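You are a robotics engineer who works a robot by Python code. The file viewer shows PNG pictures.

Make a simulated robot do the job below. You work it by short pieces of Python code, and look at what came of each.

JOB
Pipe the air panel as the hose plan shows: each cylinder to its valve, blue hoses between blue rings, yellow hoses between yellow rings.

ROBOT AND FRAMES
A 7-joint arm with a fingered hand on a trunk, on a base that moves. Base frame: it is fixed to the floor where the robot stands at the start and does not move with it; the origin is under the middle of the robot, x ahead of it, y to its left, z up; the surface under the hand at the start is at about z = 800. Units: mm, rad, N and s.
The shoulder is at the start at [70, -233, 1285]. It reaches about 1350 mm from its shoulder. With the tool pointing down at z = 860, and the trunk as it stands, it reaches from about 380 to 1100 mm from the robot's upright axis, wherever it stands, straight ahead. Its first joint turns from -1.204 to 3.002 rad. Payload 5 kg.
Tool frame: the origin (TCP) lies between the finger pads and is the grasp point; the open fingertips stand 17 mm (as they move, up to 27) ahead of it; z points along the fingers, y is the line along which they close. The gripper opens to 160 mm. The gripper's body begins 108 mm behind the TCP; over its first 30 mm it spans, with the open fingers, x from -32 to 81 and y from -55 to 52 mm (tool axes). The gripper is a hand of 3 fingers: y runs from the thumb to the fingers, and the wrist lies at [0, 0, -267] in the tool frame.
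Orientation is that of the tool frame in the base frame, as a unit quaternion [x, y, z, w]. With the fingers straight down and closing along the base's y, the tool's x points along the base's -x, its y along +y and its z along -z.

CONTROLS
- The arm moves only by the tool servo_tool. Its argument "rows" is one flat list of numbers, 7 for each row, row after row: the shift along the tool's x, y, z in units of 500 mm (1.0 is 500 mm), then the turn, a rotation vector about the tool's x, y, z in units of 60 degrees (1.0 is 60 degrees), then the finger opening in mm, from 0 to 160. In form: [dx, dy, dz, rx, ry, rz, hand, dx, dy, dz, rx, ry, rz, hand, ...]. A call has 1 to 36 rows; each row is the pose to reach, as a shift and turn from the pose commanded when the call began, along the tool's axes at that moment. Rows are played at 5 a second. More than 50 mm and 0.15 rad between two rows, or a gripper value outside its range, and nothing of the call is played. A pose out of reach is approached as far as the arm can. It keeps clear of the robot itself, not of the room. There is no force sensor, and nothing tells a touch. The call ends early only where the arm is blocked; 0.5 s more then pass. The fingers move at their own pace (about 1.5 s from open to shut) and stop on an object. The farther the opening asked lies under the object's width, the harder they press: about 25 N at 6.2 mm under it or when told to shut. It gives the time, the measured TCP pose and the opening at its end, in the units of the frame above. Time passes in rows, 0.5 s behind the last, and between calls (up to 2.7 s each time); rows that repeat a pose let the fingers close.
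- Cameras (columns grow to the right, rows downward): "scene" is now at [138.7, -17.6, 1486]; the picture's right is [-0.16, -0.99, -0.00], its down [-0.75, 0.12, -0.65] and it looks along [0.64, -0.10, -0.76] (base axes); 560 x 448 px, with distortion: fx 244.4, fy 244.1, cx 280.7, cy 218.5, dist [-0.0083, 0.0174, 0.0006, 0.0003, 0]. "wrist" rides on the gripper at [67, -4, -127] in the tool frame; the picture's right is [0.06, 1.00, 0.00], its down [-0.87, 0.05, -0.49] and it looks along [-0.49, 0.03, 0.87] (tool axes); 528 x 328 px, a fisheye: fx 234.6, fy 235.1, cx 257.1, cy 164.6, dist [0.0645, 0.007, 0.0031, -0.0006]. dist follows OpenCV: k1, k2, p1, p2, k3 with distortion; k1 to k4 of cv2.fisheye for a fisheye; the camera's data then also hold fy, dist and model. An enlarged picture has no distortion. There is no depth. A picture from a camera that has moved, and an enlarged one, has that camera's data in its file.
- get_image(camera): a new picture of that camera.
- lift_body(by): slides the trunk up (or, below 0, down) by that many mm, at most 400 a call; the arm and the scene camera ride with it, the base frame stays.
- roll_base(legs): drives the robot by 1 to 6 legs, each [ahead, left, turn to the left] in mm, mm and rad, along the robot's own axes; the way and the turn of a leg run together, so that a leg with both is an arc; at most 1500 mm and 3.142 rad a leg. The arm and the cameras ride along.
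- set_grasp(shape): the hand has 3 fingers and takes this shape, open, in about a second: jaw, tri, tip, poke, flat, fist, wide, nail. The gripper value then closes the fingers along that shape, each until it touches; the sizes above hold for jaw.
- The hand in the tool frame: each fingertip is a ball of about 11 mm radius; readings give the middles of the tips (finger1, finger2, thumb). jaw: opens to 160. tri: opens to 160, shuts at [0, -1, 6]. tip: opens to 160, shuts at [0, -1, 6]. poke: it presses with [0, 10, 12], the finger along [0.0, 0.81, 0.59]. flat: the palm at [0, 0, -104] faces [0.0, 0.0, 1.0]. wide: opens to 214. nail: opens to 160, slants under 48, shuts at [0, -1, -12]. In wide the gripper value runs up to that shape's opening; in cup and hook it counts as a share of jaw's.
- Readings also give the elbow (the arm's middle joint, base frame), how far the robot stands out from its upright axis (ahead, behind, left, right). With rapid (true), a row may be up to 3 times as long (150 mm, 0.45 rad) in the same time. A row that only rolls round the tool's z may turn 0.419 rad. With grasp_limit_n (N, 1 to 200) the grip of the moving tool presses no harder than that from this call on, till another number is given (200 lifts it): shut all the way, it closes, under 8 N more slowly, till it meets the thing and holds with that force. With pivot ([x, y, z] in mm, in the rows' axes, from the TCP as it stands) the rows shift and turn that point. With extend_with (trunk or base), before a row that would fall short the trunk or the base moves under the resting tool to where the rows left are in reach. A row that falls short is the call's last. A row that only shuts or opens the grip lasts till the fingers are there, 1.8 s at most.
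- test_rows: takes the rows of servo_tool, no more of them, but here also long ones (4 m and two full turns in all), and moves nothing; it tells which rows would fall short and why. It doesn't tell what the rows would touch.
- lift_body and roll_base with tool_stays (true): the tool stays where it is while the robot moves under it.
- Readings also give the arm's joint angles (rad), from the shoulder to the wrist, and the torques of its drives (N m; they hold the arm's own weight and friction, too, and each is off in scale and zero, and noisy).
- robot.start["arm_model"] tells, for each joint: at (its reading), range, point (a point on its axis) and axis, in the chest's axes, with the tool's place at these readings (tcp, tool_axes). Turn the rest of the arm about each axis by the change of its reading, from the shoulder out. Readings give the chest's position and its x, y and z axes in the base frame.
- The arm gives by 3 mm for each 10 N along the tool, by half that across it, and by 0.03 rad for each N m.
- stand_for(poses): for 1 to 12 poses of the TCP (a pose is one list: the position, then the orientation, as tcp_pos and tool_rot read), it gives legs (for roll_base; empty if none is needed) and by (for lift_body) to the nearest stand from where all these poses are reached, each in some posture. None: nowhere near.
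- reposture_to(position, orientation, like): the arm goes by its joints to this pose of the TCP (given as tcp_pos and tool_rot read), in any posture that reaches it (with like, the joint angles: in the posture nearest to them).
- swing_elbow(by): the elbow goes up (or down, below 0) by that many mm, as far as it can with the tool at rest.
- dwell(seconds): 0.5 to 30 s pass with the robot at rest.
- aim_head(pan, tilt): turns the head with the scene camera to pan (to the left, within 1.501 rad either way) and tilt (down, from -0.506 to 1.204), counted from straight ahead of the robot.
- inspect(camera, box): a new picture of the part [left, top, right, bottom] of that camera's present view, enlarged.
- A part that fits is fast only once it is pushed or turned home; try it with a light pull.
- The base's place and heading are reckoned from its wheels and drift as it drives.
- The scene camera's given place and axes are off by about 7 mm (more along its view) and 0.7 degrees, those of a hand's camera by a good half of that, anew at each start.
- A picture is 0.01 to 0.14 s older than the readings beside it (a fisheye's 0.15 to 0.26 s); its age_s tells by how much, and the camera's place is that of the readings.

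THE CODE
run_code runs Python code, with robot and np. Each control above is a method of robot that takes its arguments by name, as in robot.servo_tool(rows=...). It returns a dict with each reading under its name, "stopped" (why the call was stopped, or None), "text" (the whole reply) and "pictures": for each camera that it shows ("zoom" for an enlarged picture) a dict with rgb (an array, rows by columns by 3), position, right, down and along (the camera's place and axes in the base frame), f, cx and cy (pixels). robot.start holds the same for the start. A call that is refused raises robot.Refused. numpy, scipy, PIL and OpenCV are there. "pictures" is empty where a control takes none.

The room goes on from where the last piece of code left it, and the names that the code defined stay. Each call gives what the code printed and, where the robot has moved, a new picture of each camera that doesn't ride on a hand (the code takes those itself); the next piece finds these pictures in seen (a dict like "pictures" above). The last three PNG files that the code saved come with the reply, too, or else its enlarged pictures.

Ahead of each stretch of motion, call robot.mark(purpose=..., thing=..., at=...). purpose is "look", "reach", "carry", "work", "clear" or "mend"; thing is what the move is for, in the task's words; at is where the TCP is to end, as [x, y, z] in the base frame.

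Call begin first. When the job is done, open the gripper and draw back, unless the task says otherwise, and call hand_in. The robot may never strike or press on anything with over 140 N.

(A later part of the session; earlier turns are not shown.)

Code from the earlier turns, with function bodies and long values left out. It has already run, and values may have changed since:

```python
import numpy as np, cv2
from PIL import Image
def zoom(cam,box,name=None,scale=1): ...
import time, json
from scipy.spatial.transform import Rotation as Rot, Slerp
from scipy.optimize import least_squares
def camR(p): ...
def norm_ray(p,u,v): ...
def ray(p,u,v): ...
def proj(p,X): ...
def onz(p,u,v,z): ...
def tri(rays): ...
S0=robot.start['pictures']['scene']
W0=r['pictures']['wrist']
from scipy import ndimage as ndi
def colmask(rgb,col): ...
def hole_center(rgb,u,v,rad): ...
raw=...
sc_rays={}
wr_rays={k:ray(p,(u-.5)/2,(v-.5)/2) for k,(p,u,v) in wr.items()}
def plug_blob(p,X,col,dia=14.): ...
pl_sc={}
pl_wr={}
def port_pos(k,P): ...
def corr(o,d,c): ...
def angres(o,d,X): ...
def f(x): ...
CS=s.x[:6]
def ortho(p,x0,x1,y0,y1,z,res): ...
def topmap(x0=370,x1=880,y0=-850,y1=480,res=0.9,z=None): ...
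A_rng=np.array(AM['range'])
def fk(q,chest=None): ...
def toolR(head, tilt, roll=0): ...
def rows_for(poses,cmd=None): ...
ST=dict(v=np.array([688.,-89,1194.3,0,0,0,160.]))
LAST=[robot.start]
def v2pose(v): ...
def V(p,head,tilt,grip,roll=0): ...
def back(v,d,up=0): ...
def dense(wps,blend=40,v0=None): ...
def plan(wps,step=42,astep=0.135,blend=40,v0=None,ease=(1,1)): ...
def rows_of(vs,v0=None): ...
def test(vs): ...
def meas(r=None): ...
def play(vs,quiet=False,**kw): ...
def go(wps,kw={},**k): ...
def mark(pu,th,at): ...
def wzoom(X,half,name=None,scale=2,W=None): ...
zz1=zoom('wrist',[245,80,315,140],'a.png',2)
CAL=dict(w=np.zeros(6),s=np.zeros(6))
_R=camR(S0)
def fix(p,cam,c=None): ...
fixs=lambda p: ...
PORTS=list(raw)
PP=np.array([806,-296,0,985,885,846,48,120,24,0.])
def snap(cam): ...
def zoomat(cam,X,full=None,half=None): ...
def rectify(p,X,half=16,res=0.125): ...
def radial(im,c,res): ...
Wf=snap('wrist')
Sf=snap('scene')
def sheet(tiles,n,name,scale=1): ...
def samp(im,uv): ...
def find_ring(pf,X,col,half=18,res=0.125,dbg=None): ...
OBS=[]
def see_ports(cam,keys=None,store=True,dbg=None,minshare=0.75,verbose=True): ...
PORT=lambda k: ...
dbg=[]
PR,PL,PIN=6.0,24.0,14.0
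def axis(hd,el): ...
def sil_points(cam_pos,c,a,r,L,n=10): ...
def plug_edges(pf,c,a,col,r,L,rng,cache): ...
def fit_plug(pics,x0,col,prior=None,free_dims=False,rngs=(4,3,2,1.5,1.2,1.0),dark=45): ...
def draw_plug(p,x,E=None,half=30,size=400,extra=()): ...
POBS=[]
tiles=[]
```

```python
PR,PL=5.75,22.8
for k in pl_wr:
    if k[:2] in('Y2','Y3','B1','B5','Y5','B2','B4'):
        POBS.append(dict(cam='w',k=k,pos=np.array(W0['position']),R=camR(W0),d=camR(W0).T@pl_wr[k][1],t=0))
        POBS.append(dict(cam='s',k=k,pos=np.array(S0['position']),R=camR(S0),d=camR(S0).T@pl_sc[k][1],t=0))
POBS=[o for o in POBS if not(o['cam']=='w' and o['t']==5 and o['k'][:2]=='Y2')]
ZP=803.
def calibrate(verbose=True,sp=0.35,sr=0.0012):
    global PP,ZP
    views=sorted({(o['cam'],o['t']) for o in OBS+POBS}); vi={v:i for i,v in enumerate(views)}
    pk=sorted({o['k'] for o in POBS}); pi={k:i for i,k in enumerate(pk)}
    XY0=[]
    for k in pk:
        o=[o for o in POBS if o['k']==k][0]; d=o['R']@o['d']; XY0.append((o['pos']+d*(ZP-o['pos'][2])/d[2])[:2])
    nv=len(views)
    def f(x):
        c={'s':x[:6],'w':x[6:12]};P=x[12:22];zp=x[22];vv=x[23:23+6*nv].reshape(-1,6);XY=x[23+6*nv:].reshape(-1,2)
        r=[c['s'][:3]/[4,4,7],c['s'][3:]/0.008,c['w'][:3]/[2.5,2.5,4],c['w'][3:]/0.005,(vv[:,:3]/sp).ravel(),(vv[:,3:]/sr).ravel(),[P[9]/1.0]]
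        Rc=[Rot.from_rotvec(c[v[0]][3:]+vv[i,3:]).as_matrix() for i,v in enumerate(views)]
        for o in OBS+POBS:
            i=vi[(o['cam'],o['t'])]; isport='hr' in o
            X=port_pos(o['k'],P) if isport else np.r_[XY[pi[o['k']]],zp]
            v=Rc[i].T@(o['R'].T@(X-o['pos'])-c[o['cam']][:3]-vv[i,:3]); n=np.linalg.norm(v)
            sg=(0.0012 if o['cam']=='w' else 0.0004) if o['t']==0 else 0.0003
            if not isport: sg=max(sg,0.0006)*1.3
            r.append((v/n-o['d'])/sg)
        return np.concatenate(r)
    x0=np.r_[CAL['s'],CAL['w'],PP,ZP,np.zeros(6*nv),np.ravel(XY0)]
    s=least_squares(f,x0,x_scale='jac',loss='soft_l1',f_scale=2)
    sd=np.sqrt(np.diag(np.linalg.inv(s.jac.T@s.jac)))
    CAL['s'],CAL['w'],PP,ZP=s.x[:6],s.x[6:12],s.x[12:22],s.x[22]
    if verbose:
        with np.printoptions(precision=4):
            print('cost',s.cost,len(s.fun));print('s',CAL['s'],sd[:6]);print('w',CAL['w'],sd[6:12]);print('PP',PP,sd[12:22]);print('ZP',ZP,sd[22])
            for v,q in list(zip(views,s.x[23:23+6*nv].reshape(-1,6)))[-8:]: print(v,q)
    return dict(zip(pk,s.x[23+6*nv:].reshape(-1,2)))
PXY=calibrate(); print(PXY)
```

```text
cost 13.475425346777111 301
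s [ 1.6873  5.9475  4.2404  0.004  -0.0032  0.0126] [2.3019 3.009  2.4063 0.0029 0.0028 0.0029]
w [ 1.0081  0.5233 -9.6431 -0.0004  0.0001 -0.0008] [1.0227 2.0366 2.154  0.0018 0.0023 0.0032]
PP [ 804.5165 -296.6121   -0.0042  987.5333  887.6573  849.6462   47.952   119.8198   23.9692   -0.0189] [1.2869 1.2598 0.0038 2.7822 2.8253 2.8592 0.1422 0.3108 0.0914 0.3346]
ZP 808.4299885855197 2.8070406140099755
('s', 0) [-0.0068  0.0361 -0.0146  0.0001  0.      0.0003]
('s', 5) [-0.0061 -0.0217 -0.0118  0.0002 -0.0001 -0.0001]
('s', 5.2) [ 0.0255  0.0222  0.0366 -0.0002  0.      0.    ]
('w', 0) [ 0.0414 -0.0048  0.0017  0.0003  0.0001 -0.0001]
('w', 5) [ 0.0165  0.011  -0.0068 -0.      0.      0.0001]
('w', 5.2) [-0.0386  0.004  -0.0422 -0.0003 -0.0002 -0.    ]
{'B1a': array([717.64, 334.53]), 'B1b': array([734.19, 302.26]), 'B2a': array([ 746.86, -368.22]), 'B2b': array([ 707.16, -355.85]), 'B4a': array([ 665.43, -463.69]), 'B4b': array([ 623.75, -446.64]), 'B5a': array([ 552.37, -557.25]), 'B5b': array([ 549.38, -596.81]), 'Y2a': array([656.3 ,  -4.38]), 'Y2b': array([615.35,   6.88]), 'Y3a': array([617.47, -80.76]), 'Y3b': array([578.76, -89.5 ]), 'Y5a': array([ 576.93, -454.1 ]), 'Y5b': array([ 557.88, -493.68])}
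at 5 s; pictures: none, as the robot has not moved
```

```python
r=robot.set_grasp(shape='tip'); print(r['fingertips'])
v=ST['v'].copy(); v[6]=20
r=play([v]); print(r['text'])
Wf=snap('wrist'); Image.fromarray(Wf['rgb']).resize((1056,656),Image.BICUBIC).save('a.png')
c=proj(fixs(snap('scene')),meas()[0])
zoom('scene',[c[0]-40,c[1]-65,c[0]+70,c[1]+25],'b.png',2);
```

```text
[[15.0, 86.1, 6.8], [-14.9, 86.6, 6.9], [0.6, -89.3, 4.8]]
t 9.3 n 1 tcp [ 634.9 -143.8  897.2] err [-0.06  1.33  1.09] [0.11 0.12 0.16] w 19.3 q [ 1.85  0.92 -2.16  2.07 -0.67  0.34 -0.57] stopped None
t: 9.3
tcp_pos: [634.9, -143.8, 897.2]
tool_rot: [0.731, -0.612, -0.232, -0.193]
gripper_width: 19.3
shape: tip
fingertips: [[15.3, 20.1, 6.4], [-14.9, 20.5, 6.1], [-0.1, -22.0, 5.3]]
joint angles: [1.854, 0.92, -2.161, 2.066, -0.67, 0.339, -0.572]
joint torques: [34.42, -13.75, 20.14, -2.67, 1.09, 0.83, -0.19]
elbow: [431.1, -663.1, 1368.1]
joints allow a turn about the tool's z of: [3.665, -2.443]
trunk travel left (down, up): [-675.0, 265.0]
robot x, y, heading: [-2.1, -0.1, 0.003]
stands out: [718.0, 280.0, 280.0, 764.0]
chest position: [4.7, -6.8, 1286.4]
chest axes: [[1.0, 0.0, -0.004], [0.0, 1.0, 0.0046], [0.004, -0.0046, 1.0]]
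head pan, tilt: [-0.155, 0.857]
at 9 s; pictures: scene, a.png, b.png
```

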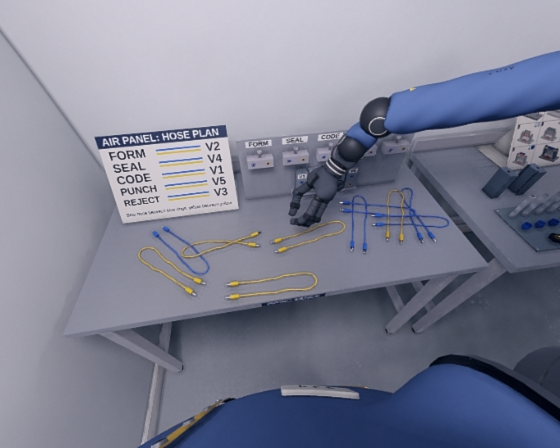

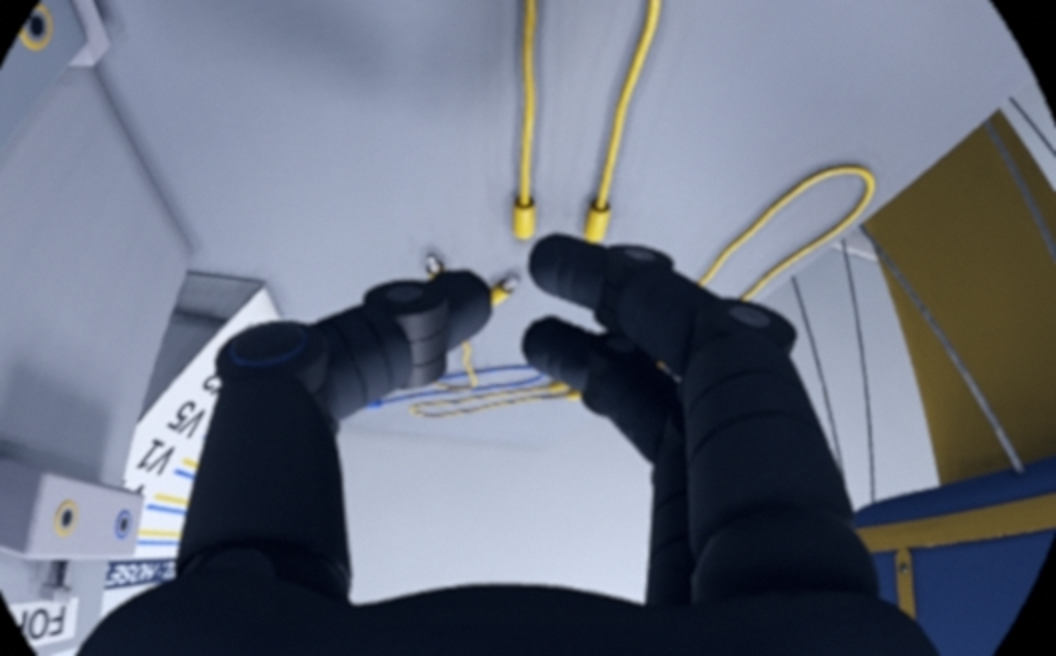

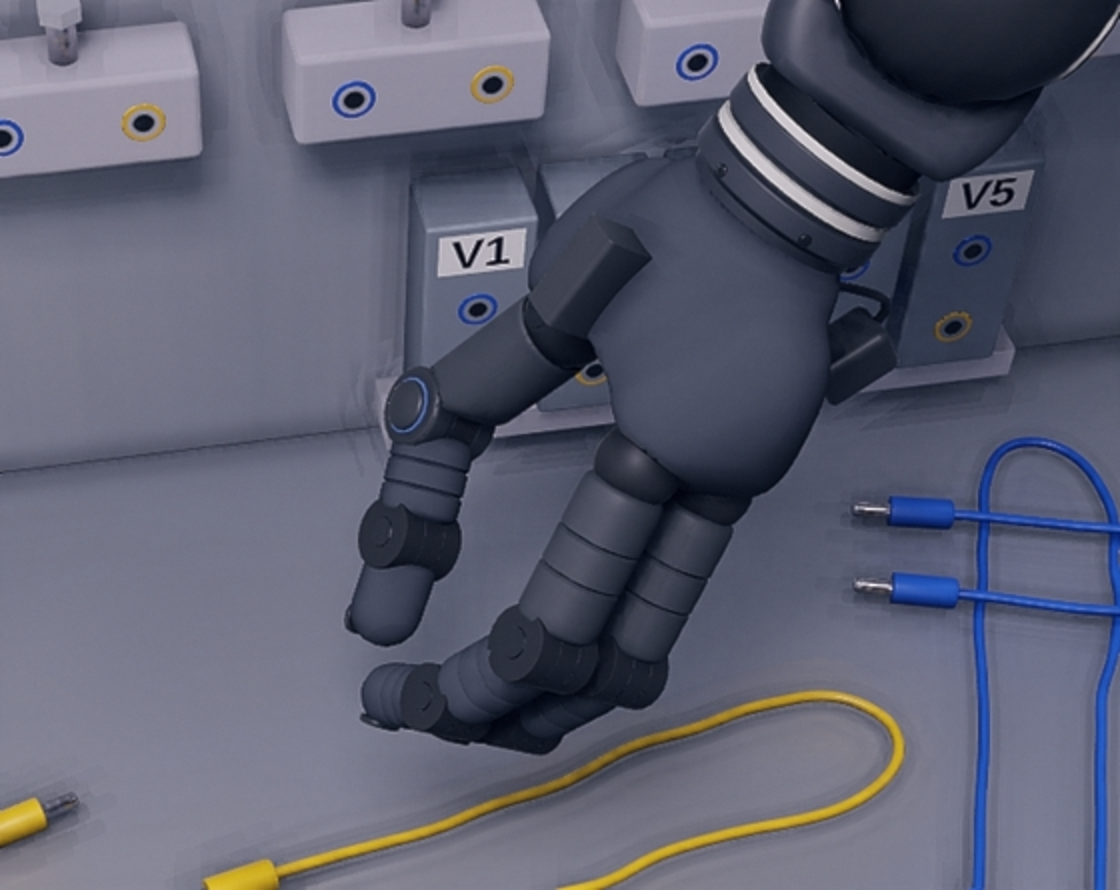

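```python
OBS=[o for o in OBS if o['t']!=5.2]; POBS=[o for o in POBS if o['t']!=5]
see_ports('wrist');see_ports('scene',verbose=False)
def see_plug(nm,X,hd,cams=('wrist','scene'),store=True,tiles=None):
    col=nm[0].lower(); out={}
    for cam in cams:
        z=zoomat(cam,X)
        if z is None: continue
        zf=fix(z,cam); b=plug_blob(zf,np.array(X),col,11.5); X1=onz(zf,*b[0],X[2])
        x,inf=fit_plug([zf],[*X1,hd,0],col,prior=(np.r_[X1,hd,0],np.array([50,50,0.01,50,0.5])))
        print(nm,cam,x,inf['n'],round(inf['rms'],2)); out[cam]=x
        if tiles is not None: tiles.append(draw_plug(zf,x,inf['E'][0],size=330))
        if store: POBS.append(dict(cam=cam[0],k=nm,pos=np.array(z['position']),R=camR(z),d=camR(zf).T@(x[:3]-zf['position'])/np.linalg.norm(x[:3]-zf['position']),t=LAST[0]['t']))
    return out
tiles=[]
see_plug('Y3a',[617.5,-81,ZP],103,tiles=tiles); see_plug('Y3b',[579,-89.5,ZP],103,tiles=tiles)
sheet(tiles,4,'a.png')
PXY=calibrate()
Wf=snap('wrist'); F=fix(Wf,'wrist'); p,Rm=meas()
def tool_on_x(u,v,x):
    o,d=ray(F,u,v); o=Rm.T@(o-p); d=Rm.T@d; return o+d*(x-o[0])/d[0]
for nm,u,v,x in(('thDIP',405,293,13),('thPIP',268,346,15),('f1DIP',641,253,27),('f1PIP',748,316,29),('thtip',462,300,0),('f1tip',560,266,15),('f2tip',551,345,-15)):
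    print(nm,tool_on_x(u/2,v/2,x))
im=cv2.resize(Wf['rgb'],None,fx=3,fy=3,interpolation=cv2.INTER_CUBIC); im=np.clip(im*1.0,0,255).astype(np.uint8)
for t in LAST[0]['fingertips']:
    X=p+Rm@np.array(t); v=X-F['position']; e1=np.cross(v,[0,0,1]);e1/=np.linalg.norm(e1);e2=np.cross(v,e1);e2/=np.linalg.norm(e2)
    for a in np.linspace(0,6.28,40):
        q=proj(F,X+11*(e1*np.cos(a)+e2*np.sin(a)))*3+1; cv2.circle(im,(int(q[0]),int(q[1])),1,(255,0,0),-1)
Image.fromarray(im[250:750,400:1200]).resize((1280,800)).save('b.png')
```

```text
w FORMb d [ 0.   -2.24 -1.79] r 3.48 share 1.00 rms 0.04 ('ring', array([ 0.  , -2.47, -1.77]), np.float64(7.26), 1.0) dist 281
w V1y d [ 0.   -1.75 -0.64] r 3.39 share 1.00 rms 0.06 ('ring', array([ 0.  , -1.89, -0.31]), np.float64(7.3), 1.0) dist 200
Y3a wrist [618.68 -83.89 808.43 102.75  -3.05] [50] 1.1
Y3a scene [617.36 -80.58 808.43 102.34  -0.13] [52] 0.52
Y3b wrist [580.31 -92.55 808.43 103.5   -2.7 ] [43] 0.91
Y3b scene [578.42 -89.27 808.43 102.22  -0.21] [52] 0.58
cost 13.298273368042054 286
s [ 1.6216  7.3352  3.8429  0.0051 -0.0031  0.0127] [2.2277 3.0443 2.3794 0.0024 0.0026 0.0027]
w [ 0.9343  0.8249 -9.2396 -0.001  -0.     -0.0009] [0.9956 2.0867 2.1642 0.0016 0.0022 0.0029]
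PP [ 805.9773 -297.3242   -0.0037  986.2866  886.1079  848.0081   48.0853  120.2083   24.0478   -0.1161] [1.1959 1.1842 0.0035 2.7813 2.8078 2.8127 0.1379 0.3176 0.0939 0.3046]
ZP 806.7166720799814 2.793995884474371
('s', 0) [-0.0105  0.0248 -0.0478  0.0002 -0.      0.0001]
('s', 9.3) [ 0.0226  0.0166  0.0572 -0.     -0.      0.0001]
('w', 0) [ 0.0408 -0.0033  0.0057  0.0004  0.0003 -0.0002]
('w', 9.3) [-0.0228  0.0193 -0.0521 -0.0004 -0.0003  0.0001]
thDIP [ 13.   -31.06 -19.76]
thPIP [ 15.   -55.67 -54.08]
f1DIP [ 27.    34.11 -14.42]
f1PIP [ 29.    48.08 -54.17]
thtip [  0.   -17.32   4.15]
f1tip [15.   13.74  1.87]
f2tip [-15.    13.91   3.14]
at 9 s; pictures: a.png, b.png
```

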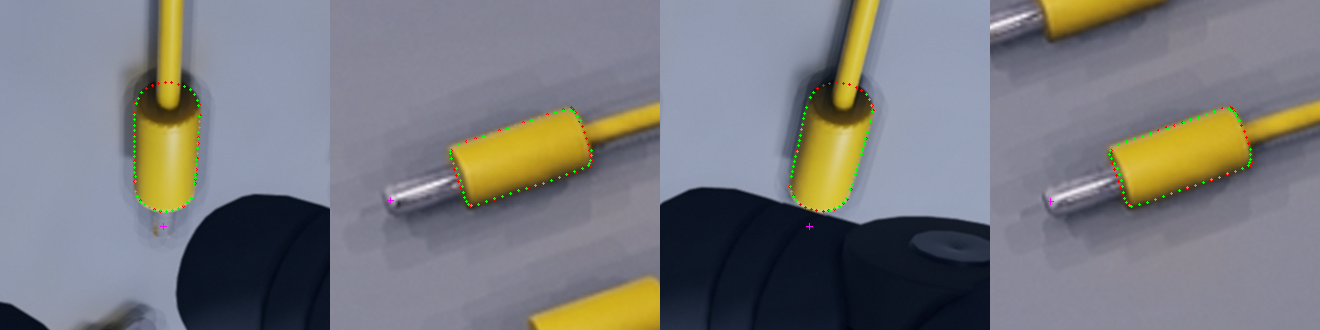

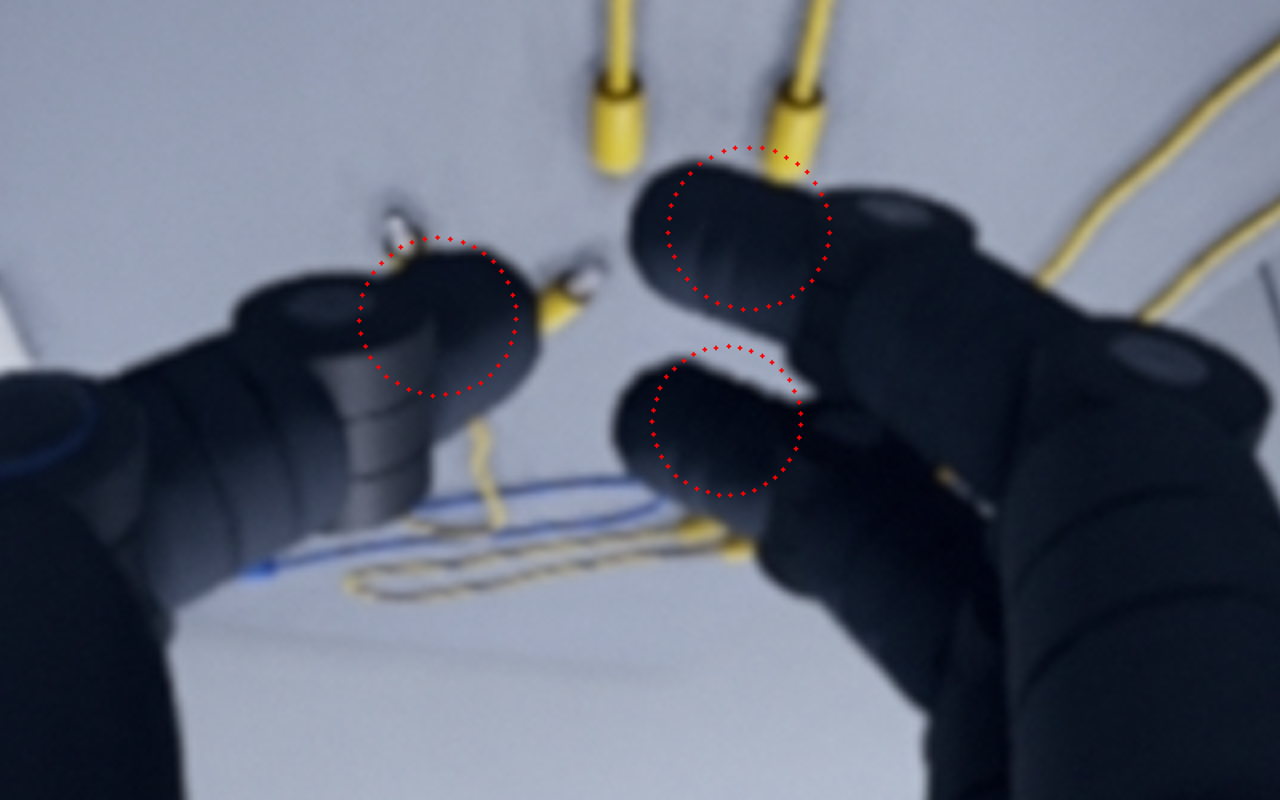

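```python
r=robot.dwell(seconds=0.5); LAST[0]=r; print(r['text'])
def tipview(name,cam='wrist'):
    p,Rm=meas(); Wf=snap(cam); c=proj(fix(Wf,cam),p)
    z=zoom(cam,[c[0]-55,c[1]-55,c[0]+55,c[1]+55] if cam=='wrist' else [c[0]-25,c[1]-20,c[0]+25,c[1]+20]); F=fix(z,cam)
    im=cv2.resize(z['rgb'],None,fx=2,fy=2,interpolation=cv2.INTER_CUBIC)
    for t in LAST[0]['fingertips']:
        X=p+Rm@np.array(t); v=X-F['position']; e1=np.cross(v,[0,0,1]);e1/=np.linalg.norm(e1);e2=np.cross(v,e1);e2/=np.linalg.norm(e2)
        for a in np.linspace(0,6.28,40):
            q=proj(F,X+11*(e1*np.cos(a)+e2*np.sin(a)))*2+.5; cv2.circle(im,(int(q[0]),int(q[1])),1,(255,0,0),-1)
    Image.fromarray(im).save(name); return z
ztw=tipview('a.png'); zts=tipview('b.png','scene')
see_ports('wrist',store=False); see_plug('Y3a',[617.5,-81,ZP],103,store=False)
```

```text
t: 9.8
tcp_pos: [634.9, -143.8, 897.1]
tool_rot: [0.731, -0.612, -0.232, -0.193]
gripper_width: 20.1
shape: tip
fingertips: [[15.3, 20.1, 6.4], [-14.9, 20.5, 6.1], [-0.1, -22.0, 5.3]]
joint angles: [1.854, 0.92, -2.161, 2.066, -0.67, 0.339, -0.572]
joint torques: [35.12, -12.96, 19.85, -3.16, 1.04, 0.79, -0.21]
elbow: [431.1, -663.1, 1368.1]
trunk travel left (down, up): [-675.0, 265.0]
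robot x, y, heading: [-2.1, -0.1, 0.003]
stands out: [718.0, 280.0, 280.0, 764.0]
chest position: [4.7, -6.8, 1286.4]
chest axes: [[1.0, 0.0, -0.004], [0.0, 1.0, 0.0046], [0.004, -0.0046, 1.0]]
head pan, tilt: [-0.155, 0.857]
w FORMb d [ 0.    0.26 -0.11] r 3.51 share 1.00 rms 0.04 ('ring', array([ 0.  ,  0.02, -0.09]), np.float64(7.31), 1.0) dist 283
w FORMy d [ 0.    0.26 -0.09] r 3.54 share 1.00 rms 0.04 ('ring', array([ 0.  , -0.02, -0.04]), np.float64(7.31), 1.0) dist 243
w V1y d [ 0.    0.04 -0.1 ] r 3.43 share 1.00 rms 0.06 ('ring', array([ 0.  , -0.11,  0.24]), np.float64(7.37), 1.0) dist 202
Y3a wrist [618.04 -80.95 806.72 102.73  -1.45] [50] 0.65
Y3a scene [617.97 -80.63 806.72 102.42  -0.1 ] [52] 0.5
at 10 s; pictures: scene, a.png, b.png
```

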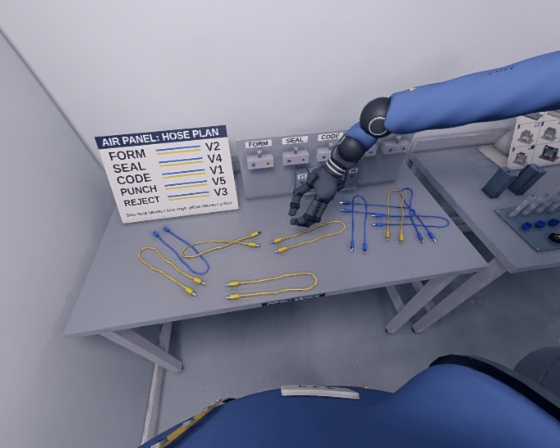

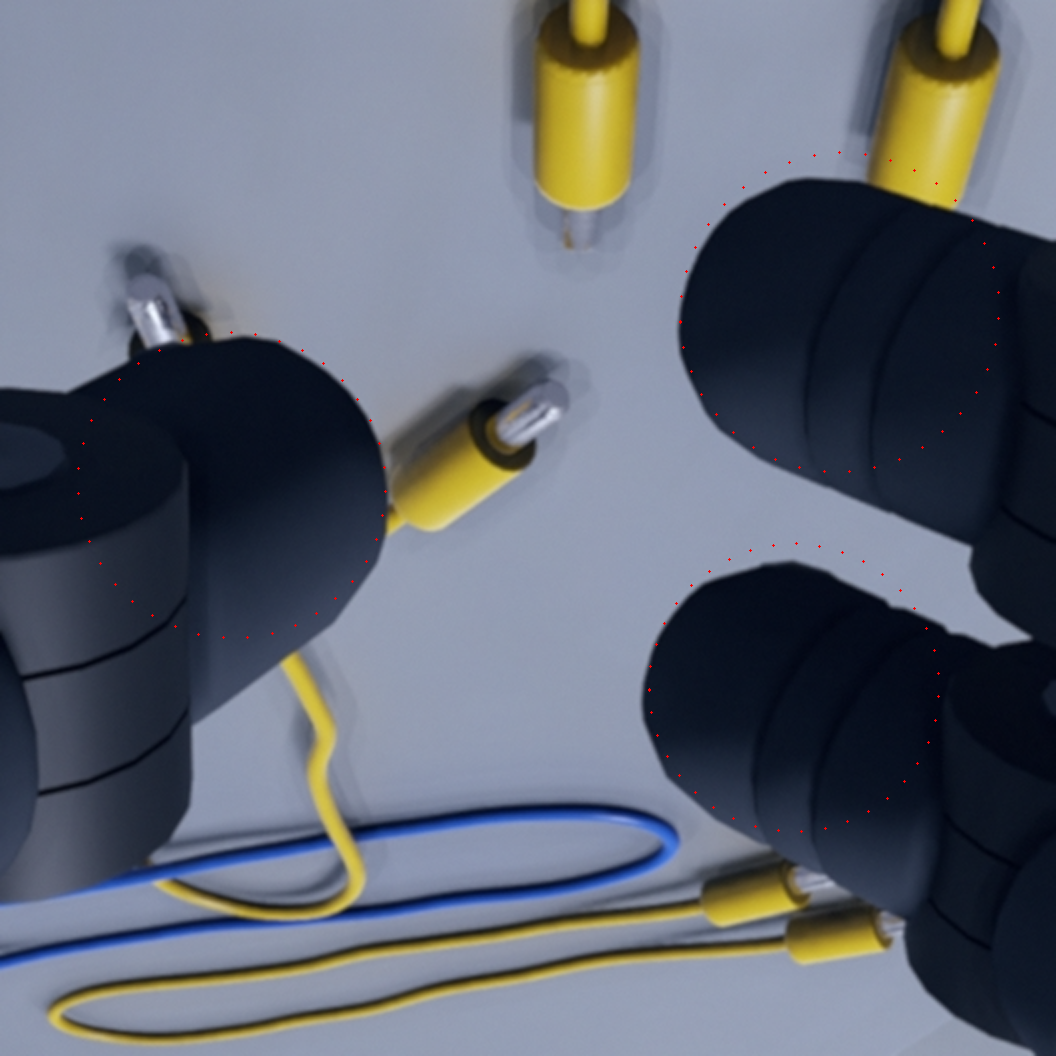

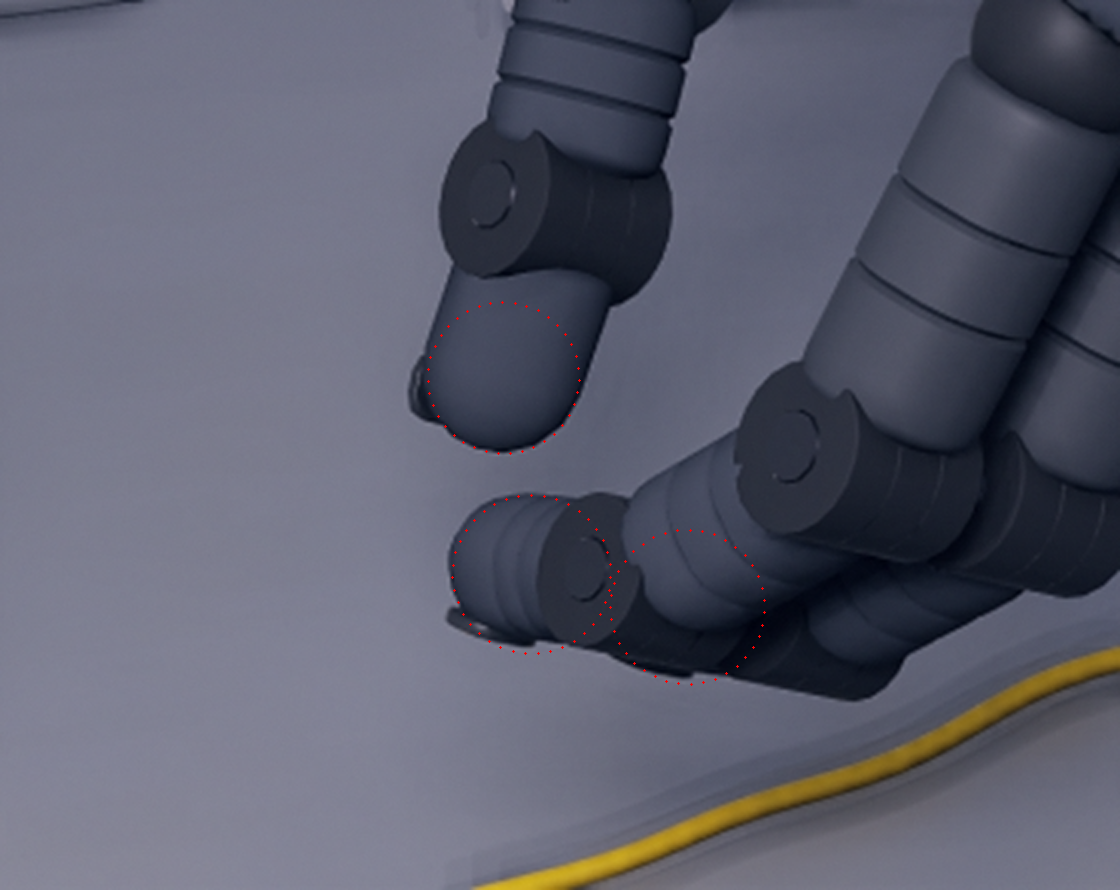

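```python
for o in OBS+POBS:
    pass
PHI=np.radians(28.)
N_T=np.array([np.cos(PHI),np.sin(PHI),0]); E_T=np.array([-np.sin(PHI),np.cos(PHI),0]); Z_T=np.array([0,0,1.])
PINCH=np.array([-7.6,-0.6,5.7])
def gR(head,th,roll=0):
    t=np.radians(th); n=np.array([np.cos(t),0,np.sin(t)]); z=np.array([np.sin(t),0,-np.cos(t)]); e=np.array([0,-1.,0])
    R0=np.c_[n,e,z]@np.c_[N_T,E_T,Z_T].T
    return (Rot.from_euler('z',head,degrees=True)*Rot.from_euler('x',roll,degrees=True)).as_matrix()@R0
def jac(q,chest):
    p,Rm,pts,axs=fk(q,chest); return p,Rm,np.vstack([np.cross(axs,p-pts).T,axs.T*300]),pts
def ik(p,Rm,q0,chest,it=60,margin=0.06,null=True):
    q=np.array(q0,float); lo,hi=A_rng[:,0]+margin,A_rng[:,1]-margin; mid=A_rng.mean(1); hw=(A_rng[:,1]-A_rng[:,0])/2
    for i in range(it):
        pp,RR,J,pts=jac(q,chest); e=np.r_[p-pp,Rot.from_matrix(Rm@RR.T).as_rotvec()*300]; ne=np.linalg.norm(e)
        if ne<0.5 and i>(12 if null else 0): break
        if ne>120: e*=120/ne
        act=np.ones(7)
        for _ in range(3):
            Ja=J*act; Ji=Ja.T@np.linalg.inv(Ja@Ja.T+100*np.eye(6)); dq=Ji@e
            if null and i<it-15: dq+=(np.eye(7)-Ji@Ja)@(-0.15*((q-mid)/hw)**5*act)
            bad=((q+dq<lo)&(q<=lo+1e-6))|((q+dq>hi)&(q>=hi-1e-6))
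            if not bad.any(): break
            act[bad]=0
        q=np.clip(q+dq*act,lo,hi)
    return q,ne,pts
def chest_at(dx=0,dy=0,dz=0,yaw=0): return (np.array([10+dx,-7+dy,1280+dz]),Rot.from_euler('z',yaw).as_matrix())
rng=np.random.default_rng(0)
seeds=[np.array(LAST[0]['joint angles']),np.array([1.0,1.0,-1.5,1.8,0,1.0,2.0]),np.array([1.0,1.0,-1.5,1.8,0,1.0,-2.0]),np.array([0.3,0.5,-0.5,1.8,0,0,0])]
t0=time.time()
for dz in(0,-200):
  for nm,X,h in [('V3y',[790,-297,853],0),('FORMb',[790,-33,990],0),('REJy',[790,-561,990],0),('Y3',[618,-81,812],102),('Y1',[510,180,812],-125),('B1',[720,335,812],40),('Y4',[445,70,812],90),('Y2a',[656,-5,812],-72),('Y2b',[615,7,812],-111),('B2b',[707,-356,812],75),('B4',[624,-447,812],85),('mid130',[550,0,812],130),('mid150',[500,-100,812],150)]:
    out=[]
    for th in ((60,82) if h==0 else (60,)):
        Rm=gR(h,th); p=np.array(X)-Rm@PINCH
        res=[ik(p,Rm,s,chest_at(dz=dz)) for s in seeds]; res.sort(key=lambda r:r[1]>1)
        q,ne,pts=res[0]; print(dz,nm,th,'err %.0f'%ne,q,'elbow',pts[3].round(),'wrist',pts[5].round())
print(time.time()-t0)
```

```text
0 V3y 60 err 0 [ 0.72  1.1  -1.2   2.19 -0.02 -1.06  2.51] elbow [ 274. -722. 1078.] wrist [ 557. -294.  995.]
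0 V3y 82 err 0 [ 0.46  0.98 -1.23  2.1   0.93 -0.69  1.7 ] elbow [ 238. -683.  981.] wrist [ 521. -294.  898.]
0 FORMb 60 err 0 [ 2.02  0.17 -2.27  2.19 -1.27 -0.93 -1.53] elbow [ 587. -304. 1503.] wrist [ 558.  -30. 1132.]
0 FORMb 82 err 0 [ 0.33  0.22 -0.89  2.19  1.18 -0.82  0.69] elbow [ 279. -330.  766.] wrist [ 521.  -30. 1035.]
0 REJy 60 err 0 [ 0.92  1.55 -1.15  2.11 -0.34 -0.53  2.82] elbow [ 121. -797. 1267.] wrist [ 558. -558. 1132.]
0 REJy 82 err 0 [ 0.65  1.53 -1.25  2.09  0.52 -0.5   2.38] elbow [ 121. -796. 1243.] wrist [ 521. -558. 1035.]
0 Y3 60 err 0 [ 1.17  0.99 -1.6   1.91 -0.62  0.5   1.82] elbow [ 388. -685. 1149.] wrist [ 663. -309.  954.]
0 Y1 60 err 99 [ 1.75 -0.34 -2.25  1.48 -1.41  0.9   0.16] elbow [ 589.  -20. 1355.] wrist [ 631.  269. 1011.]
0 B1 60 err 0 [ 1.78 -0.17 -2.41  1.85 -0.13 -0.96 -2.7 ] elbow [ 618. -116. 1368.] wrist [540. 188. 954.]
0 Y4 60 err 0 [ 1.02  0.91 -1.71  2.33 -0.33 -0.15  2.01] elbow [ 391. -658. 1086.] wrist [ 442. -163.  954.]
0 Y2a 60 err 77 [ 1.86 -0.34 -2.51  1.72 -1.41  0.19 -0.53] elbow [ 583.  -27. 1402.] wrist [617. 139. 984.]
0 Y2b 60 err 65 [ 1.84 -0.34 -2.51  1.53 -1.41  0.74 -0.23] elbow [ 585.  -27. 1393.] wrist [686. 165. 997.]
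0 B2b 60 err 0 [ 1.1   1.31 -1.57  1.76 -0.43  0.6   1.92] elbow [ 237. -769. 1202.] wrist [ 644. -580.  954.]
0 B4 60 err 0 [ 1.22  1.41 -1.71  1.7  -0.62  0.85  1.63] elbow [ 194. -784. 1234.] wrist [ 601. -678.  954.]
0 mid130 60 err 0 [ 1.29  0.73 -1.71  1.83 -0.88  0.69  1.56] elbow [ 500. -582. 1155.] wrist [ 697. -180.  954.]
0 mid150 60 err 0 [ 1.46  0.7  -1.94  1.8  -1.11  0.87  1.14] elbow [ 524. -570. 1222.] wrist [ 700. -219.  954.]
-200 V3y 60 err 0 [ 1.94  1.06 -2.06  2.33 -0.82 -0.93 -2.67] elbow [ 362. -711. 1177.] wrist [ 558. -294.  995.]
-200 V3y 82 err 0 [ 0.71  1.11 -1.18  2.35  0.73 -1.02  1.83] elbow [ 268. -725.  881.] wrist [ 521. -294.  898.]
-200 FORMb 60 err 0 [ 2.32  0.3  -2.11  2.24 -1.23 -0.61 -1.72] elbow [ 486. -372. 1440.] wrist [ 558.  -30. 1132.]
-200 FORMb 82 err 1 [ 2.42 -0.18 -2.51  2.31 -1.41 -0.94 -0.93] elbow [ 457. -110. 1475.] wrist [ 521.  -30. 1036.]
-200 REJy 60 err 38 [ 2.7   1.4  -2.51  2.15 -0.89 -0.44 -2.94] elbow [ 153. -785. 1179.] wrist [ 565. -522. 1150.]
-200 REJy 82 err 0 [ 0.91  1.67 -1.06  2.21  0.   -0.55  2.7 ] elbow [  67. -798. 1112.] wrist [ 521. -558. 1035.]
-200 Y3 60 err 0 [ 1.42  1.07 -1.53  2.08 -0.69  0.58  2.1 ] elbow [ 375. -710. 1041.] wrist [ 663. -309.  954.]
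-200 Y1 60 err 96 [ 2.11 -0.34 -2.18  1.63 -1.41  1.16  0.1 ] elbow [ 529.  -18. 1332.] wrist [ 623.  276. 1003.]
-200 B1 60 err 0 [ 1.95 -0.   -2.08  2.   -0.55 -0.83 -2.53] elbow [ 602. -202. 1275.] wrist [540. 188. 954.]
-200 Y4 60 err 29 [ 0.55  0.53 -0.44  2.45 -1.41 -0.03  2.42] elbow [ 362. -506.  680.] wrist [ 480. -160.  944.]
-200 Y2a 60 err 53 [ 2.25 -0.34 -2.35  1.89 -1.41  0.41 -0.6 ] elbow [ 493.  -22. 1391.] wrist [587. 169. 993.]
-200 Y2b 60 err 67 [ 2.2  -0.34 -2.45  1.7  -1.41  0.94 -0.33] elbow [ 511.  -25. 1366.] wrist [677. 167. 993.]
-200 B2b 60 err 0 [ 1.44  1.42 -1.57  1.92 -0.62  0.64  2.11] elbow [ 197. -785. 1067.] wrist [ 644. -580.  954.]
-200 B4 60 err 0 [ 1.59  1.52 -1.7   1.84 -0.88  0.9   1.77] elbow [ 140. -795. 1080.] wrist [ 601. -678.  954.]
-200 mid130 60 err 0 [ 1.5   0.8  -1.6   1.99 -0.88  0.81  1.84] elbow [ 491. -614. 1054.] wrist [ 697. -180.  954.]
-200 mid150 60 err 0 [ 1.72  0.78 -1.86  1.98 -1.12  1.06  1.36] elbow [ 495. -607. 1135.] wrist [ 700. -219.  954.]
6.454617977142334
at 10 s; pictures: none, as the robot has not moved
```

```python
class P:
    def __init__(s,p,R,g): s.p=np.array(p,float); s.R=np.array(R,float); s.g=float(g)
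    @property
    def tcp(s): return s.p-s.R@PINCH
    def mv(s,d=(0,0,0),g=None,back=0): return P(s.p+np.array(d,float)-back*s.R[:,2],s.R,s.g if g is None else g)
def G(p,head,th,g,roll=0): return P(p,gR(head,th,roll),g)
def lerp(a,b,t):
    return P(a.p+(b.p-a.p)*t,a.R@Rot.from_rotvec(Rot.from_matrix(a.R.T@b.R).as_rotvec()*t).as_matrix(),a.g+(b.g-a.g)*t)
def ang(a,b): return Rot.from_matrix(a.R.T@b.R).magnitude()
_c=v2pose(ST['v']); CUR=[P(_c[0]+_c[1]@PINCH,_c[1],_c[2])]
def dense(wps,blend=40,c=None):
    W=[c or CUR[0]]+list(wps); ln=lambda a,b:max(np.linalg.norm(b.p-a.p),ang(a,b)*300,1e-6)
    pts=[W[0]]; T=np.linspace(0,1,16)[1:]
    for i in range(1,len(W)-1):
        bl=blend[i-1] if hasattr(blend,'__len__') else blend
        a=lerp(W[i],W[i-1],min(0.5,bl/ln(W[i],W[i-1]))); b=lerp(W[i],W[i+1],min(0.5,bl/ln(W[i],W[i+1])))
        s=pts[-1]; pts+=[lerp(s,a,t) for t in T]; pts+=[lerp(lerp(a,W[i],t),lerp(W[i],b,t),t) for t in T]
    s=pts[-1]; pts+=[lerp(s,W[-1],t) for t in T]
    return pts
def plan(wps,step=40,astep=0.13,blend=40,c=None,ease=(1,1),hold=0,gstep=25):
    D=dense(wps,blend,c)
    ds=[max(np.linalg.norm(b.tcp-a.tcp)/step,ang(a,b)/astep,abs(b.g-a.g)/gstep,1e-7) for a,b in zip(D[:-1],D[1:])]
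    s=np.r_[0,np.cumsum(ds)]; L=s[-1]; n=1
    while True:
        i=np.arange(n); w=np.ones(n)
        if ease[0]: w=np.minimum(w,(i+1)/2.5)
        if ease[1]: w=np.minimum(w,(n-i)/3.2)
        if w.sum()>=L: break
        n+=1
    out=[]
    for x in np.cumsum(w)/w.sum()*L:
        j=min(max(np.searchsorted(s,x)-1,0),len(D)-2); out.append(lerp(D[j],D[j+1],min(1,(x-s[j])/(s[j+1]-s[j]))))
    return out+[out[-1]]*hold
def rows_of(vs): return rows_for([(v.tcp,v.R,min(160,max(0,v.g))) for v in vs],(CUR[0].tcp,CUR[0].R))
def test(vs,shift=(0,0,0)):
    vs=[v.mv(shift) for v in vs]
    if len(vs)>36: vs=[vs[int(round(i))] for i in np.linspace(0,len(vs)-1,36)]
    return robot.test_rows(rows=rows_of(vs))['text'].split('\nfingertips')[0]
def mpose(r=None):
    p,Rm=meas(r); return P(p+Rm@PINCH,Rm,(r or LAST[0])['gripper_width'])
class Stop(Exception): pass
def play(vs,quiet=False,**kw):
    vs=list(vs)
    while vs:
        part,vs=vs[:36],vs[36:]
        r=robot.servo_tool(rows=rows_of(part),**kw); LAST[0]=r; CUR[0]=part[-1]
        m=mpose(); e=m.p-CUR[0].p; er=np.degrees(Rot.from_matrix(m.R@CUR[0].R.T).as_rotvec())
        if r['stopped'] or not quiet: print('t',r['t'],'n',len(part),'pinch',m.p,'err',e,er,'w',r['gripper_width'],'q',np.array(r['joint angles']),'elb',np.round(r['elbow']),r['stopped'] or '')
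        if r['stopped'] or np.linalg.norm(e)>12:
            print(r['text']); raise Stop()
    return r
def go(wps,kw={},**k): return play(plan(wps,**k),**kw)
def mark(pu,th,at): robot.mark(purpose=pu,thing=th,at=[float(round(x,1)) for x in (at.tcp if isinstance(at,P) else at)])
def grasp_pose(x,th=58,g=16,s=5.0,dz=0): return G(np.r_[x[:2],ZP+5.3+dz]-axis(x[3],0)*s,x[3],th,g)
xY3a=np.array([618,-80.8,ZP,102.6,0])
gp=grasp_pose(xY3a); pre=gp.mv([0,0,30],back=25)
print(np.degrees(ang(CUR[0],pre)),Rot.from_matrix(CUR[0].R.T@pre.R).as_rotvec())
X=PORT('FORMy')
for roll in(0,28,50):
    ins=G(X+[-30,0,4],0,58,0,roll)
    print(roll,test(plan([pre,gp,gp.mv([0,0,60]),ins.mv([-40,0,0]),ins,G(X+[-17,0,4],0,80,0,roll)])))
for k in('V2y','V5y','REJECTy'):
  X=PORT(k)
  for roll in(0,28,50):
    ins=G(X+[-30,0,4],0,58,0,roll)
    print(k,roll,test(plan([pre,gp,gp.mv([0,0,60]),ins.mv([-40,0,0]),ins,G(X+[-17,0,4],0,80,0,roll)])))
```

```text
150.7895904891656 [-0.54 -0.09  2.57]
0 would fall short: row 26, 27, 28, 29, 35, 36 (row 26: joint 3, 7 at its end (1 is at the shoulder); short by 2.0 mm and 0.401 rad; another posture of the arm reaches the last pose; with extend_with the robot looks for a place from which the rows are in reach)
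28 would fall short: row 25, 26, 27, 28, 29, 30, 35, 36 (row 25: joint 3, 7 at its end (1 is at the shoulder); short by 1.0 mm and 0.628 rad; another posture of the arm reaches the last pose; with extend_with the robot looks for a place from which the rows are in reach)
50 would fall short: row 24, 25, 26, 27, 28, 29, 30, 34, 35, 36 (row 24: joint 3, 7 at its end (1 is at the shoulder); short by 1.0 mm and 0.663 rad; another posture of the arm reaches the last pose; with extend_with the robot looks for a place from which the rows are in reach)
V2y 0 would fall short: row 26, 27, 28, 29, 30, 31, 32, 33, 34, 35, 36 (row 26: joint 3, 7 at its end (1 is at the shoulder); short by 4.0 mm and 0.628 rad; another posture of the arm reaches the last pose; with extend_with the robot looks for a place from which the rows are in reach)
V2y 28 would fall short: row 25, 26, 27, 28, 29, 30, 31, 32, 33, 34, 35, 36 (row 25: joint 3, 7 at its end (1 is at the shoulder); short by 3.0 mm and 0.75 rad; another posture of the arm reaches the last pose; with extend_with the robot looks for a place from which the rows are in reach)
V2y 50 would fall short: row 24, 25, 26, 27, 28, 29, 30, 31, 32, 34, 35, 36 (row 24: joint 3, 7 at its end (1 is at the shoulder); short by 3.0 mm and 0.75 rad; another posture of the arm reaches the last pose; with extend_with the robot looks for a place from which the rows are in reach)
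V5y 0 would fall short: row 26, 27, 28, 29, 30, 31, 32, 33, 34, 35, 36 (row 26: joint 7 at its end (1 is at the shoulder); short by 5.0 mm and 0.716 rad; another posture of the arm reaches the last pose; with extend_with the robot looks for a place from which the rows are in reach)
V5y 28 would fall short: row 25, 26, 27, 28, 29, 30, 31, 32, 33, 34, 35, 36 (row 25: joint 3, 7 at its end (1 is at the shoulder); short by 3.0 mm and 0.803 rad; another posture of the arm reaches the last pose; with extend_with the robot looks for a place from which the rows are in reach)
V5y 50 would fall short: row 24, 25, 26, 27, 28, 29, 30, 31, 35, 36 (row 24: joint 3, 7 at its end (1 is at the shoulder); short by 3.0 mm and 0.785 rad; another posture of the arm reaches the last pose; with extend_with the robot looks for a place from which the rows are in reach)
REJECTy 0 would fall short: row 26, 27, 28, 29, 30, 31, 32, 33, 34, 35, 36 (row 26: joint 3, 7 at its end (1 is at the shoulder); short by 9.0 mm and 0.733 rad; another posture of the arm reaches the last pose; with extend_with the robot looks for a place from which the rows are in reach)
REJECTy 28 would fall short: row 24, 25, 26, 27, 28, 29, 30, 31, 32, 33, 34, 35, 36 (row 24: joint 3, 7 at its end (1 is at the shoulder); short by 5.0 mm and 0.855 rad; another posture of the arm reaches the last pose; with extend_with the robot looks for a place from which the rows are in reach)
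REJECTy 50 would fall short: row 24, 25, 26, 27, 28, 29, 30, 31 (row 24: joint 3, 7 at its end (1 is at the shoulder); short by 5.0 mm and 0.785 rad; another posture of the arm reaches the last pose; with extend_with the robot looks for a place from which the rows are in reach)
at 10 s; pictures: scene
```

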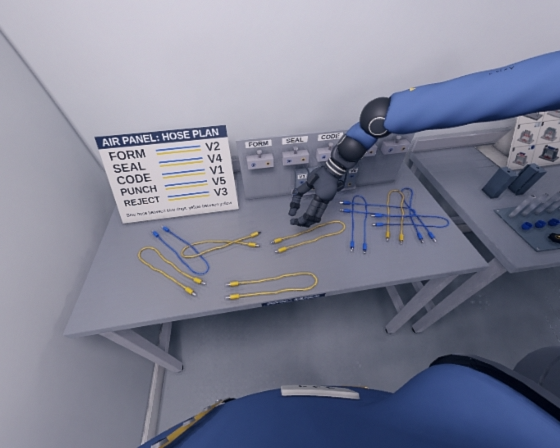

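```python
def ik_elbow(pose,ez,chest,q0,it=80):
    q=np.array(q0,float)
    for i in range(it):
        pp,RR,pts,axs=fk(q,chest); J=np.vstack([np.cross(axs,pp-pts).T,axs.T*300]); Je=np.cross(axs,pts[3]-pts)[:,2]*(np.arange(7)<3)
        e=np.r_[pose.tcp-pp,Rot.from_matrix(pose.R@RR.T).as_rotvec()*300,ez-pts[3,2]]; ne=np.linalg.norm(e)
        if ne<0.5: break
        if ne>100: e*=100/ne
        J=np.vstack([J,Je]); q=q+J.T@np.linalg.solve(J@J.T+25*np.eye(7),e)
    # wrist branch nearest the ranges
    wrap=lambda a:(a+np.pi)%(2*np.pi)-np.pi
    q[4],q[6]=wrap(q[4]),wrap(q[6])
    if abs(q[4])>np.pi/2: q[4]=wrap(q[4]+np.pi);q[5]=-q[5];q[6]=wrap(q[6]+np.pi)
    return q,ne,pts
qs=np.array([1.0,1.0,-1.5,1.9,0,-0.8,2.2])
cases=[('Y3',gp)]+[(k+str(th),G(PORT(k)+[-25,0,4],0,th,0,0)) for k in('V1y','V5y','FORMb','REJECTy') for th in(58,80)]
for dx,dz in((0,0),(-200,0),(-200,-150)):
    print('base',dx,dz)
    for nm,po in cases:
        s=''
        for ez in(950,1050,1150,1250,1350):
            q,ne,pts=ik_elbow(po,ez,chest_at(dx,0,dz),qs)
            s+=' | %d: '%ez+('%5.2f %5.2f %5.2f j3 %5.2f'%(q[4],q[5],q[6],q[2]) if ne<1 else ' '*26)
        print('%-10s j4 %.2f'%(nm,q[3]),s)
```

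```text
base 0 0
Y3         j4 1.93  | 950: -1.31  0.28  1.62 j3 -0.66 | 1050: -0.99  0.40  1.71 j3 -1.08 | 1150: -0.67  0.48  1.81 j3 -1.58 | 1250: -0.33  0.54  1.94 j3 -2.10 | 1350:  0.10  0.55  2.10 j3 -2.58
V1y58      j4 2.20  | 950: -0.01 -1.25  2.26 j3 -0.93 | 1050: -0.13 -1.24  2.62 j3 -1.30 | 1150: -0.23 -1.23  2.96 j3 -1.71 | 1250: -0.30 -1.22 -3.01 j3 -2.09 | 1350: -0.34 -1.20 -2.69 j3 -2.41
V1y80      j4 4.16  | 950:  1.18 -0.82  1.49 j3 -1.45 | 1050:  1.47 -0.92  1.58 j3 -1.99 | 1150: -1.27  1.06 -1.53 j3 -2.51 | 1250:                            | 1350:                           
V5y58      j4 2.16  | 950: -0.42 -0.91  2.37 j3 -0.27 | 1050: -0.27 -0.89  2.52 j3 -0.62 | 1150: -0.12 -0.88  2.65 j3 -1.25 | 1250:  0.03 -0.87  2.79 j3 -2.11 | 1350:  0.20 -0.88  2.95 j3 -2.68
V5y80      j4 2.05  | 950:  0.50 -0.57  1.82 j3 -0.55 | 1050:  0.76 -0.63  1.94 j3 -1.12 | 1150:  1.03 -0.71  2.05 j3 -2.00 | 1250:  1.38 -0.84  2.18 j3 -2.76 | 1350:                           
FORMb58    j4 2.19  | 950: -0.00  1.23  2.08 j3 -0.98 | 1050:  0.89 -1.70  1.71 j3 -1.50 | 1150:  0.97  1.13  1.56 j3 -1.39 | 1250:  1.25  1.07  1.51 j3 -1.63 | 1350:  1.50  1.00  1.51 j3 -1.87
FORMb80    j4 2.24  | 950: -1.23  1.04 -2.45 j3 -1.57 | 1050: -0.87  1.12 -2.52 j3 -1.86 | 1150: -0.40  1.18 -2.74 j3 -2.10 | 1250: -0.52 -1.70 -2.77 j3 -1.97 | 1350:  0.00 -1.69 -2.98 j3 -2.30
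REJECTy58  j4 2.12  | 950: -1.08 -0.68  2.58 j3  0.30 | 1050: -0.84 -0.61  2.67 j3  0.18 | 1150: -0.64 -0.56  2.76 j3  0.07 | 1250: -0.44 -0.53  2.84 j3 -0.21 | 1350: -0.25 -0.51  2.93 j3 -3.12
REJECTy80  j4 2.11  | 950: -0.20 -0.48  2.11 j3  0.26 | 1050:  0.02 -0.48  2.21 j3  0.14 | 1150:  0.24 -0.48  2.31 j3  0.01 | 1250:  0.46 -0.51  2.40 j3 -0.83 | 1350:  0.70 -0.55  2.51 j3 -3.18
base -200 0
Y3         j4 1.43  | 950:  1.48 -0.12 -1.85 j3 -0.50 | 1050: -1.27  0.51  1.43 j3 -1.06 | 1150: -0.84  0.72  1.66 j3 -1.57 | 1250: -0.30  0.84  1.98 j3 -2.09 | 1350:  0.60  0.79  2.53 j3 -2.76
V1y58      j4 1.78  | 950: -0.33 -1.05  2.39 j3 -0.86 | 1050: -0.37 -1.00  2.72 j3 -1.22 | 1150: -0.38 -0.96  3.00 j3 -1.61 | 1250: -0.37 -0.91 -3.02 j3 -1.99 | 1350: -0.32 -0.86 -2.74 j3 -2.35
V1y80      j4 1.75  | 950:  0.63 -0.78  1.89 j3 -1.22 | 1050:  0.72 -0.88  2.12 j3 -1.65 | 1150:  0.78 -0.99  2.38 j3 -2.08 | 1250:  0.77 -1.10  2.70 j3 -2.46 | 1350:  0.58 -1.23 -3.05 j3 -2.80
V5y58      j4 1.75  | 950: -0.47 -0.81  2.33 j3 -0.53 | 1050: -0.38 -0.75  2.57 j3 -0.95 | 1150: -0.28 -0.70  2.78 j3 -1.46 | 1250: -0.18 -0.67  3.00 j3 -2.00 | 1350: -0.05 -0.66 -3.05 j3 -2.47
V5y80      j4 1.69  | 950:  0.31 -0.54  2.00 j3 -0.79 | 1050:  0.47 -0.60  2.22 j3 -1.30 | 1150:  0.61 -0.68  2.43 j3 -1.89 | 1250:  0.74 -0.80  2.68 j3 -2.45 | 1350:  0.86 -0.98  3.06 j3 -2.97
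FORMb58    j4 1.77  | 950: -0.78 -1.36  2.65 j3 -0.74 | 1050: -1.06 -1.24 -3.12 j3 -1.00 | 1150: -1.08 -1.12 -2.85 j3 -1.30 | 1250: -1.03 -1.00 -2.64 j3 -1.61 | 1350: -0.94 -0.89 -2.45 j3 -1.91
FORMb80    j4 1.84  | 950:  0.82 -1.06  1.57 j3 -1.22 | 1050:  0.79 -1.16  1.87 j3 -1.53 | 1150:  0.66 -1.24  2.24 j3 -1.81 | 1250:  0.35 -1.30  2.73 j3 -2.04 | 1350: -0.17 -1.31 -2.87 j3 -2.22
REJECTy58  j4 1.71  | 950: -0.96 -0.74  2.29 j3 -0.02 | 1050: -0.78 -0.60  2.51 j3 -0.38 | 1150: -0.62 -0.50  2.69 j3 -0.86 | 1250: -0.46 -0.42  2.85 j3 -1.56 | 1350: -0.28 -0.38  3.03 j3 -2.27
REJECTy80  j4 1.73  | 950: -0.21 -0.46  2.07 j3 -0.18 | 1050: -0.02 -0.44  2.26 j3 -0.54 | 1150:  0.15 -0.45  2.45 j3 -1.12 | 1250:  0.32 -0.48  2.63 j3 -1.96 | 1350:  0.50 -0.54  2.83 j3 -2.62
base -200 -150
Y3         j4 1.57  | 950: -1.37  0.52  1.60 j3 -0.95 | 1050: -0.99  0.72  1.77 j3 -1.42 | 1150: -0.54  0.84  2.01 j3 -1.91 | 1250:  0.05  0.88  2.33 j3 -2.41 | 1350:                           
V1y58      j4 1.88  | 950: -0.93 -1.03  3.08 j3 -1.03 | 1050: -0.85 -0.94 -3.01 j3 -1.40 | 1150: -0.76 -0.86 -2.84 j3 -1.77 | 1250: -0.64 -0.78 -2.67 j3 -2.13 | 1350: -0.49 -0.71 -2.47 j3 -2.47
V1y80      j4 1.93  | 950:  0.45 -1.02  2.20 j3 -1.47 | 1050:  0.45 -1.07  2.45 j3 -1.85 | 1150:  0.41 -1.11  2.74 j3 -2.20 | 1250:  0.32 -1.15  3.09 j3 -2.51 | 1350:  0.12 -1.18 -2.66 j3 -2.79
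V5y58      j4 1.86  | 950: -0.78 -0.78  2.81 j3 -0.82 | 1050: -0.65 -0.71  2.97 j3 -1.31 | 1150: -0.51 -0.65  3.13 j3 -1.84 | 1250: -0.36 -0.60 -2.99 j3 -2.32 | 1350: -0.18 -0.56 -2.80 j3 -2.71
V5y80      j4 1.87  | 950:  0.19 -0.73  2.32 j3 -1.13 | 1050:  0.31 -0.76  2.50 j3 -1.70 | 1150:  0.42 -0.80  2.69 j3 -2.25 | 1250:  0.53 -0.86  2.91 j3 -2.69 | 1350:  0.65 -0.97 -3.02 j3 -3.09
FORMb58    j4 1.80  | 950:  1.35  1.25  0.46 j3 -0.74 | 1050: -1.54 -1.05 -2.62 j3 -1.08 | 1150: -1.36 -0.90 -2.52 j3 -1.39 | 1250: -1.20 -0.77 -2.41 j3 -1.70 | 1350: -1.02 -0.65 -2.29 j3 -2.01
FORMb80    j4 1.90  | 950:  0.31 -1.32  2.13 j3 -1.31 | 1050: -0.19 -1.33  2.77 j3 -1.49 | 1150: -0.58 -1.29 -2.96 j3 -1.69 | 1250: -0.78 -1.22 -2.55 j3 -1.94 | 1350: -0.84 -1.13 -2.20 j3 -2.21
REJECTy58  j4 1.74  | 950: -1.12 -0.63  2.67 j3 -0.33 | 1050: -0.92 -0.48  2.82 j3 -0.82 | 1150: -0.73 -0.38  2.96 j3 -1.53 | 1250: -0.54 -0.30  3.10 j3 -2.23 | 1350: -0.32 -0.24 -3.01 j3 -2.71
REJECTy80  j4 1.82  | 950: -0.31 -0.53  2.42 j3 -0.45 | 1050: -0.15 -0.50  2.58 j3 -1.02 | 1150:  0.01 -0.50  2.74 j3 -1.94 | 1250:  0.18 -0.51  2.91 j3 -2.61 | 1350:  0.37 -0.54  3.10 j3 -3.00
at 10 s; pictures: none, as the robot has not moved
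```

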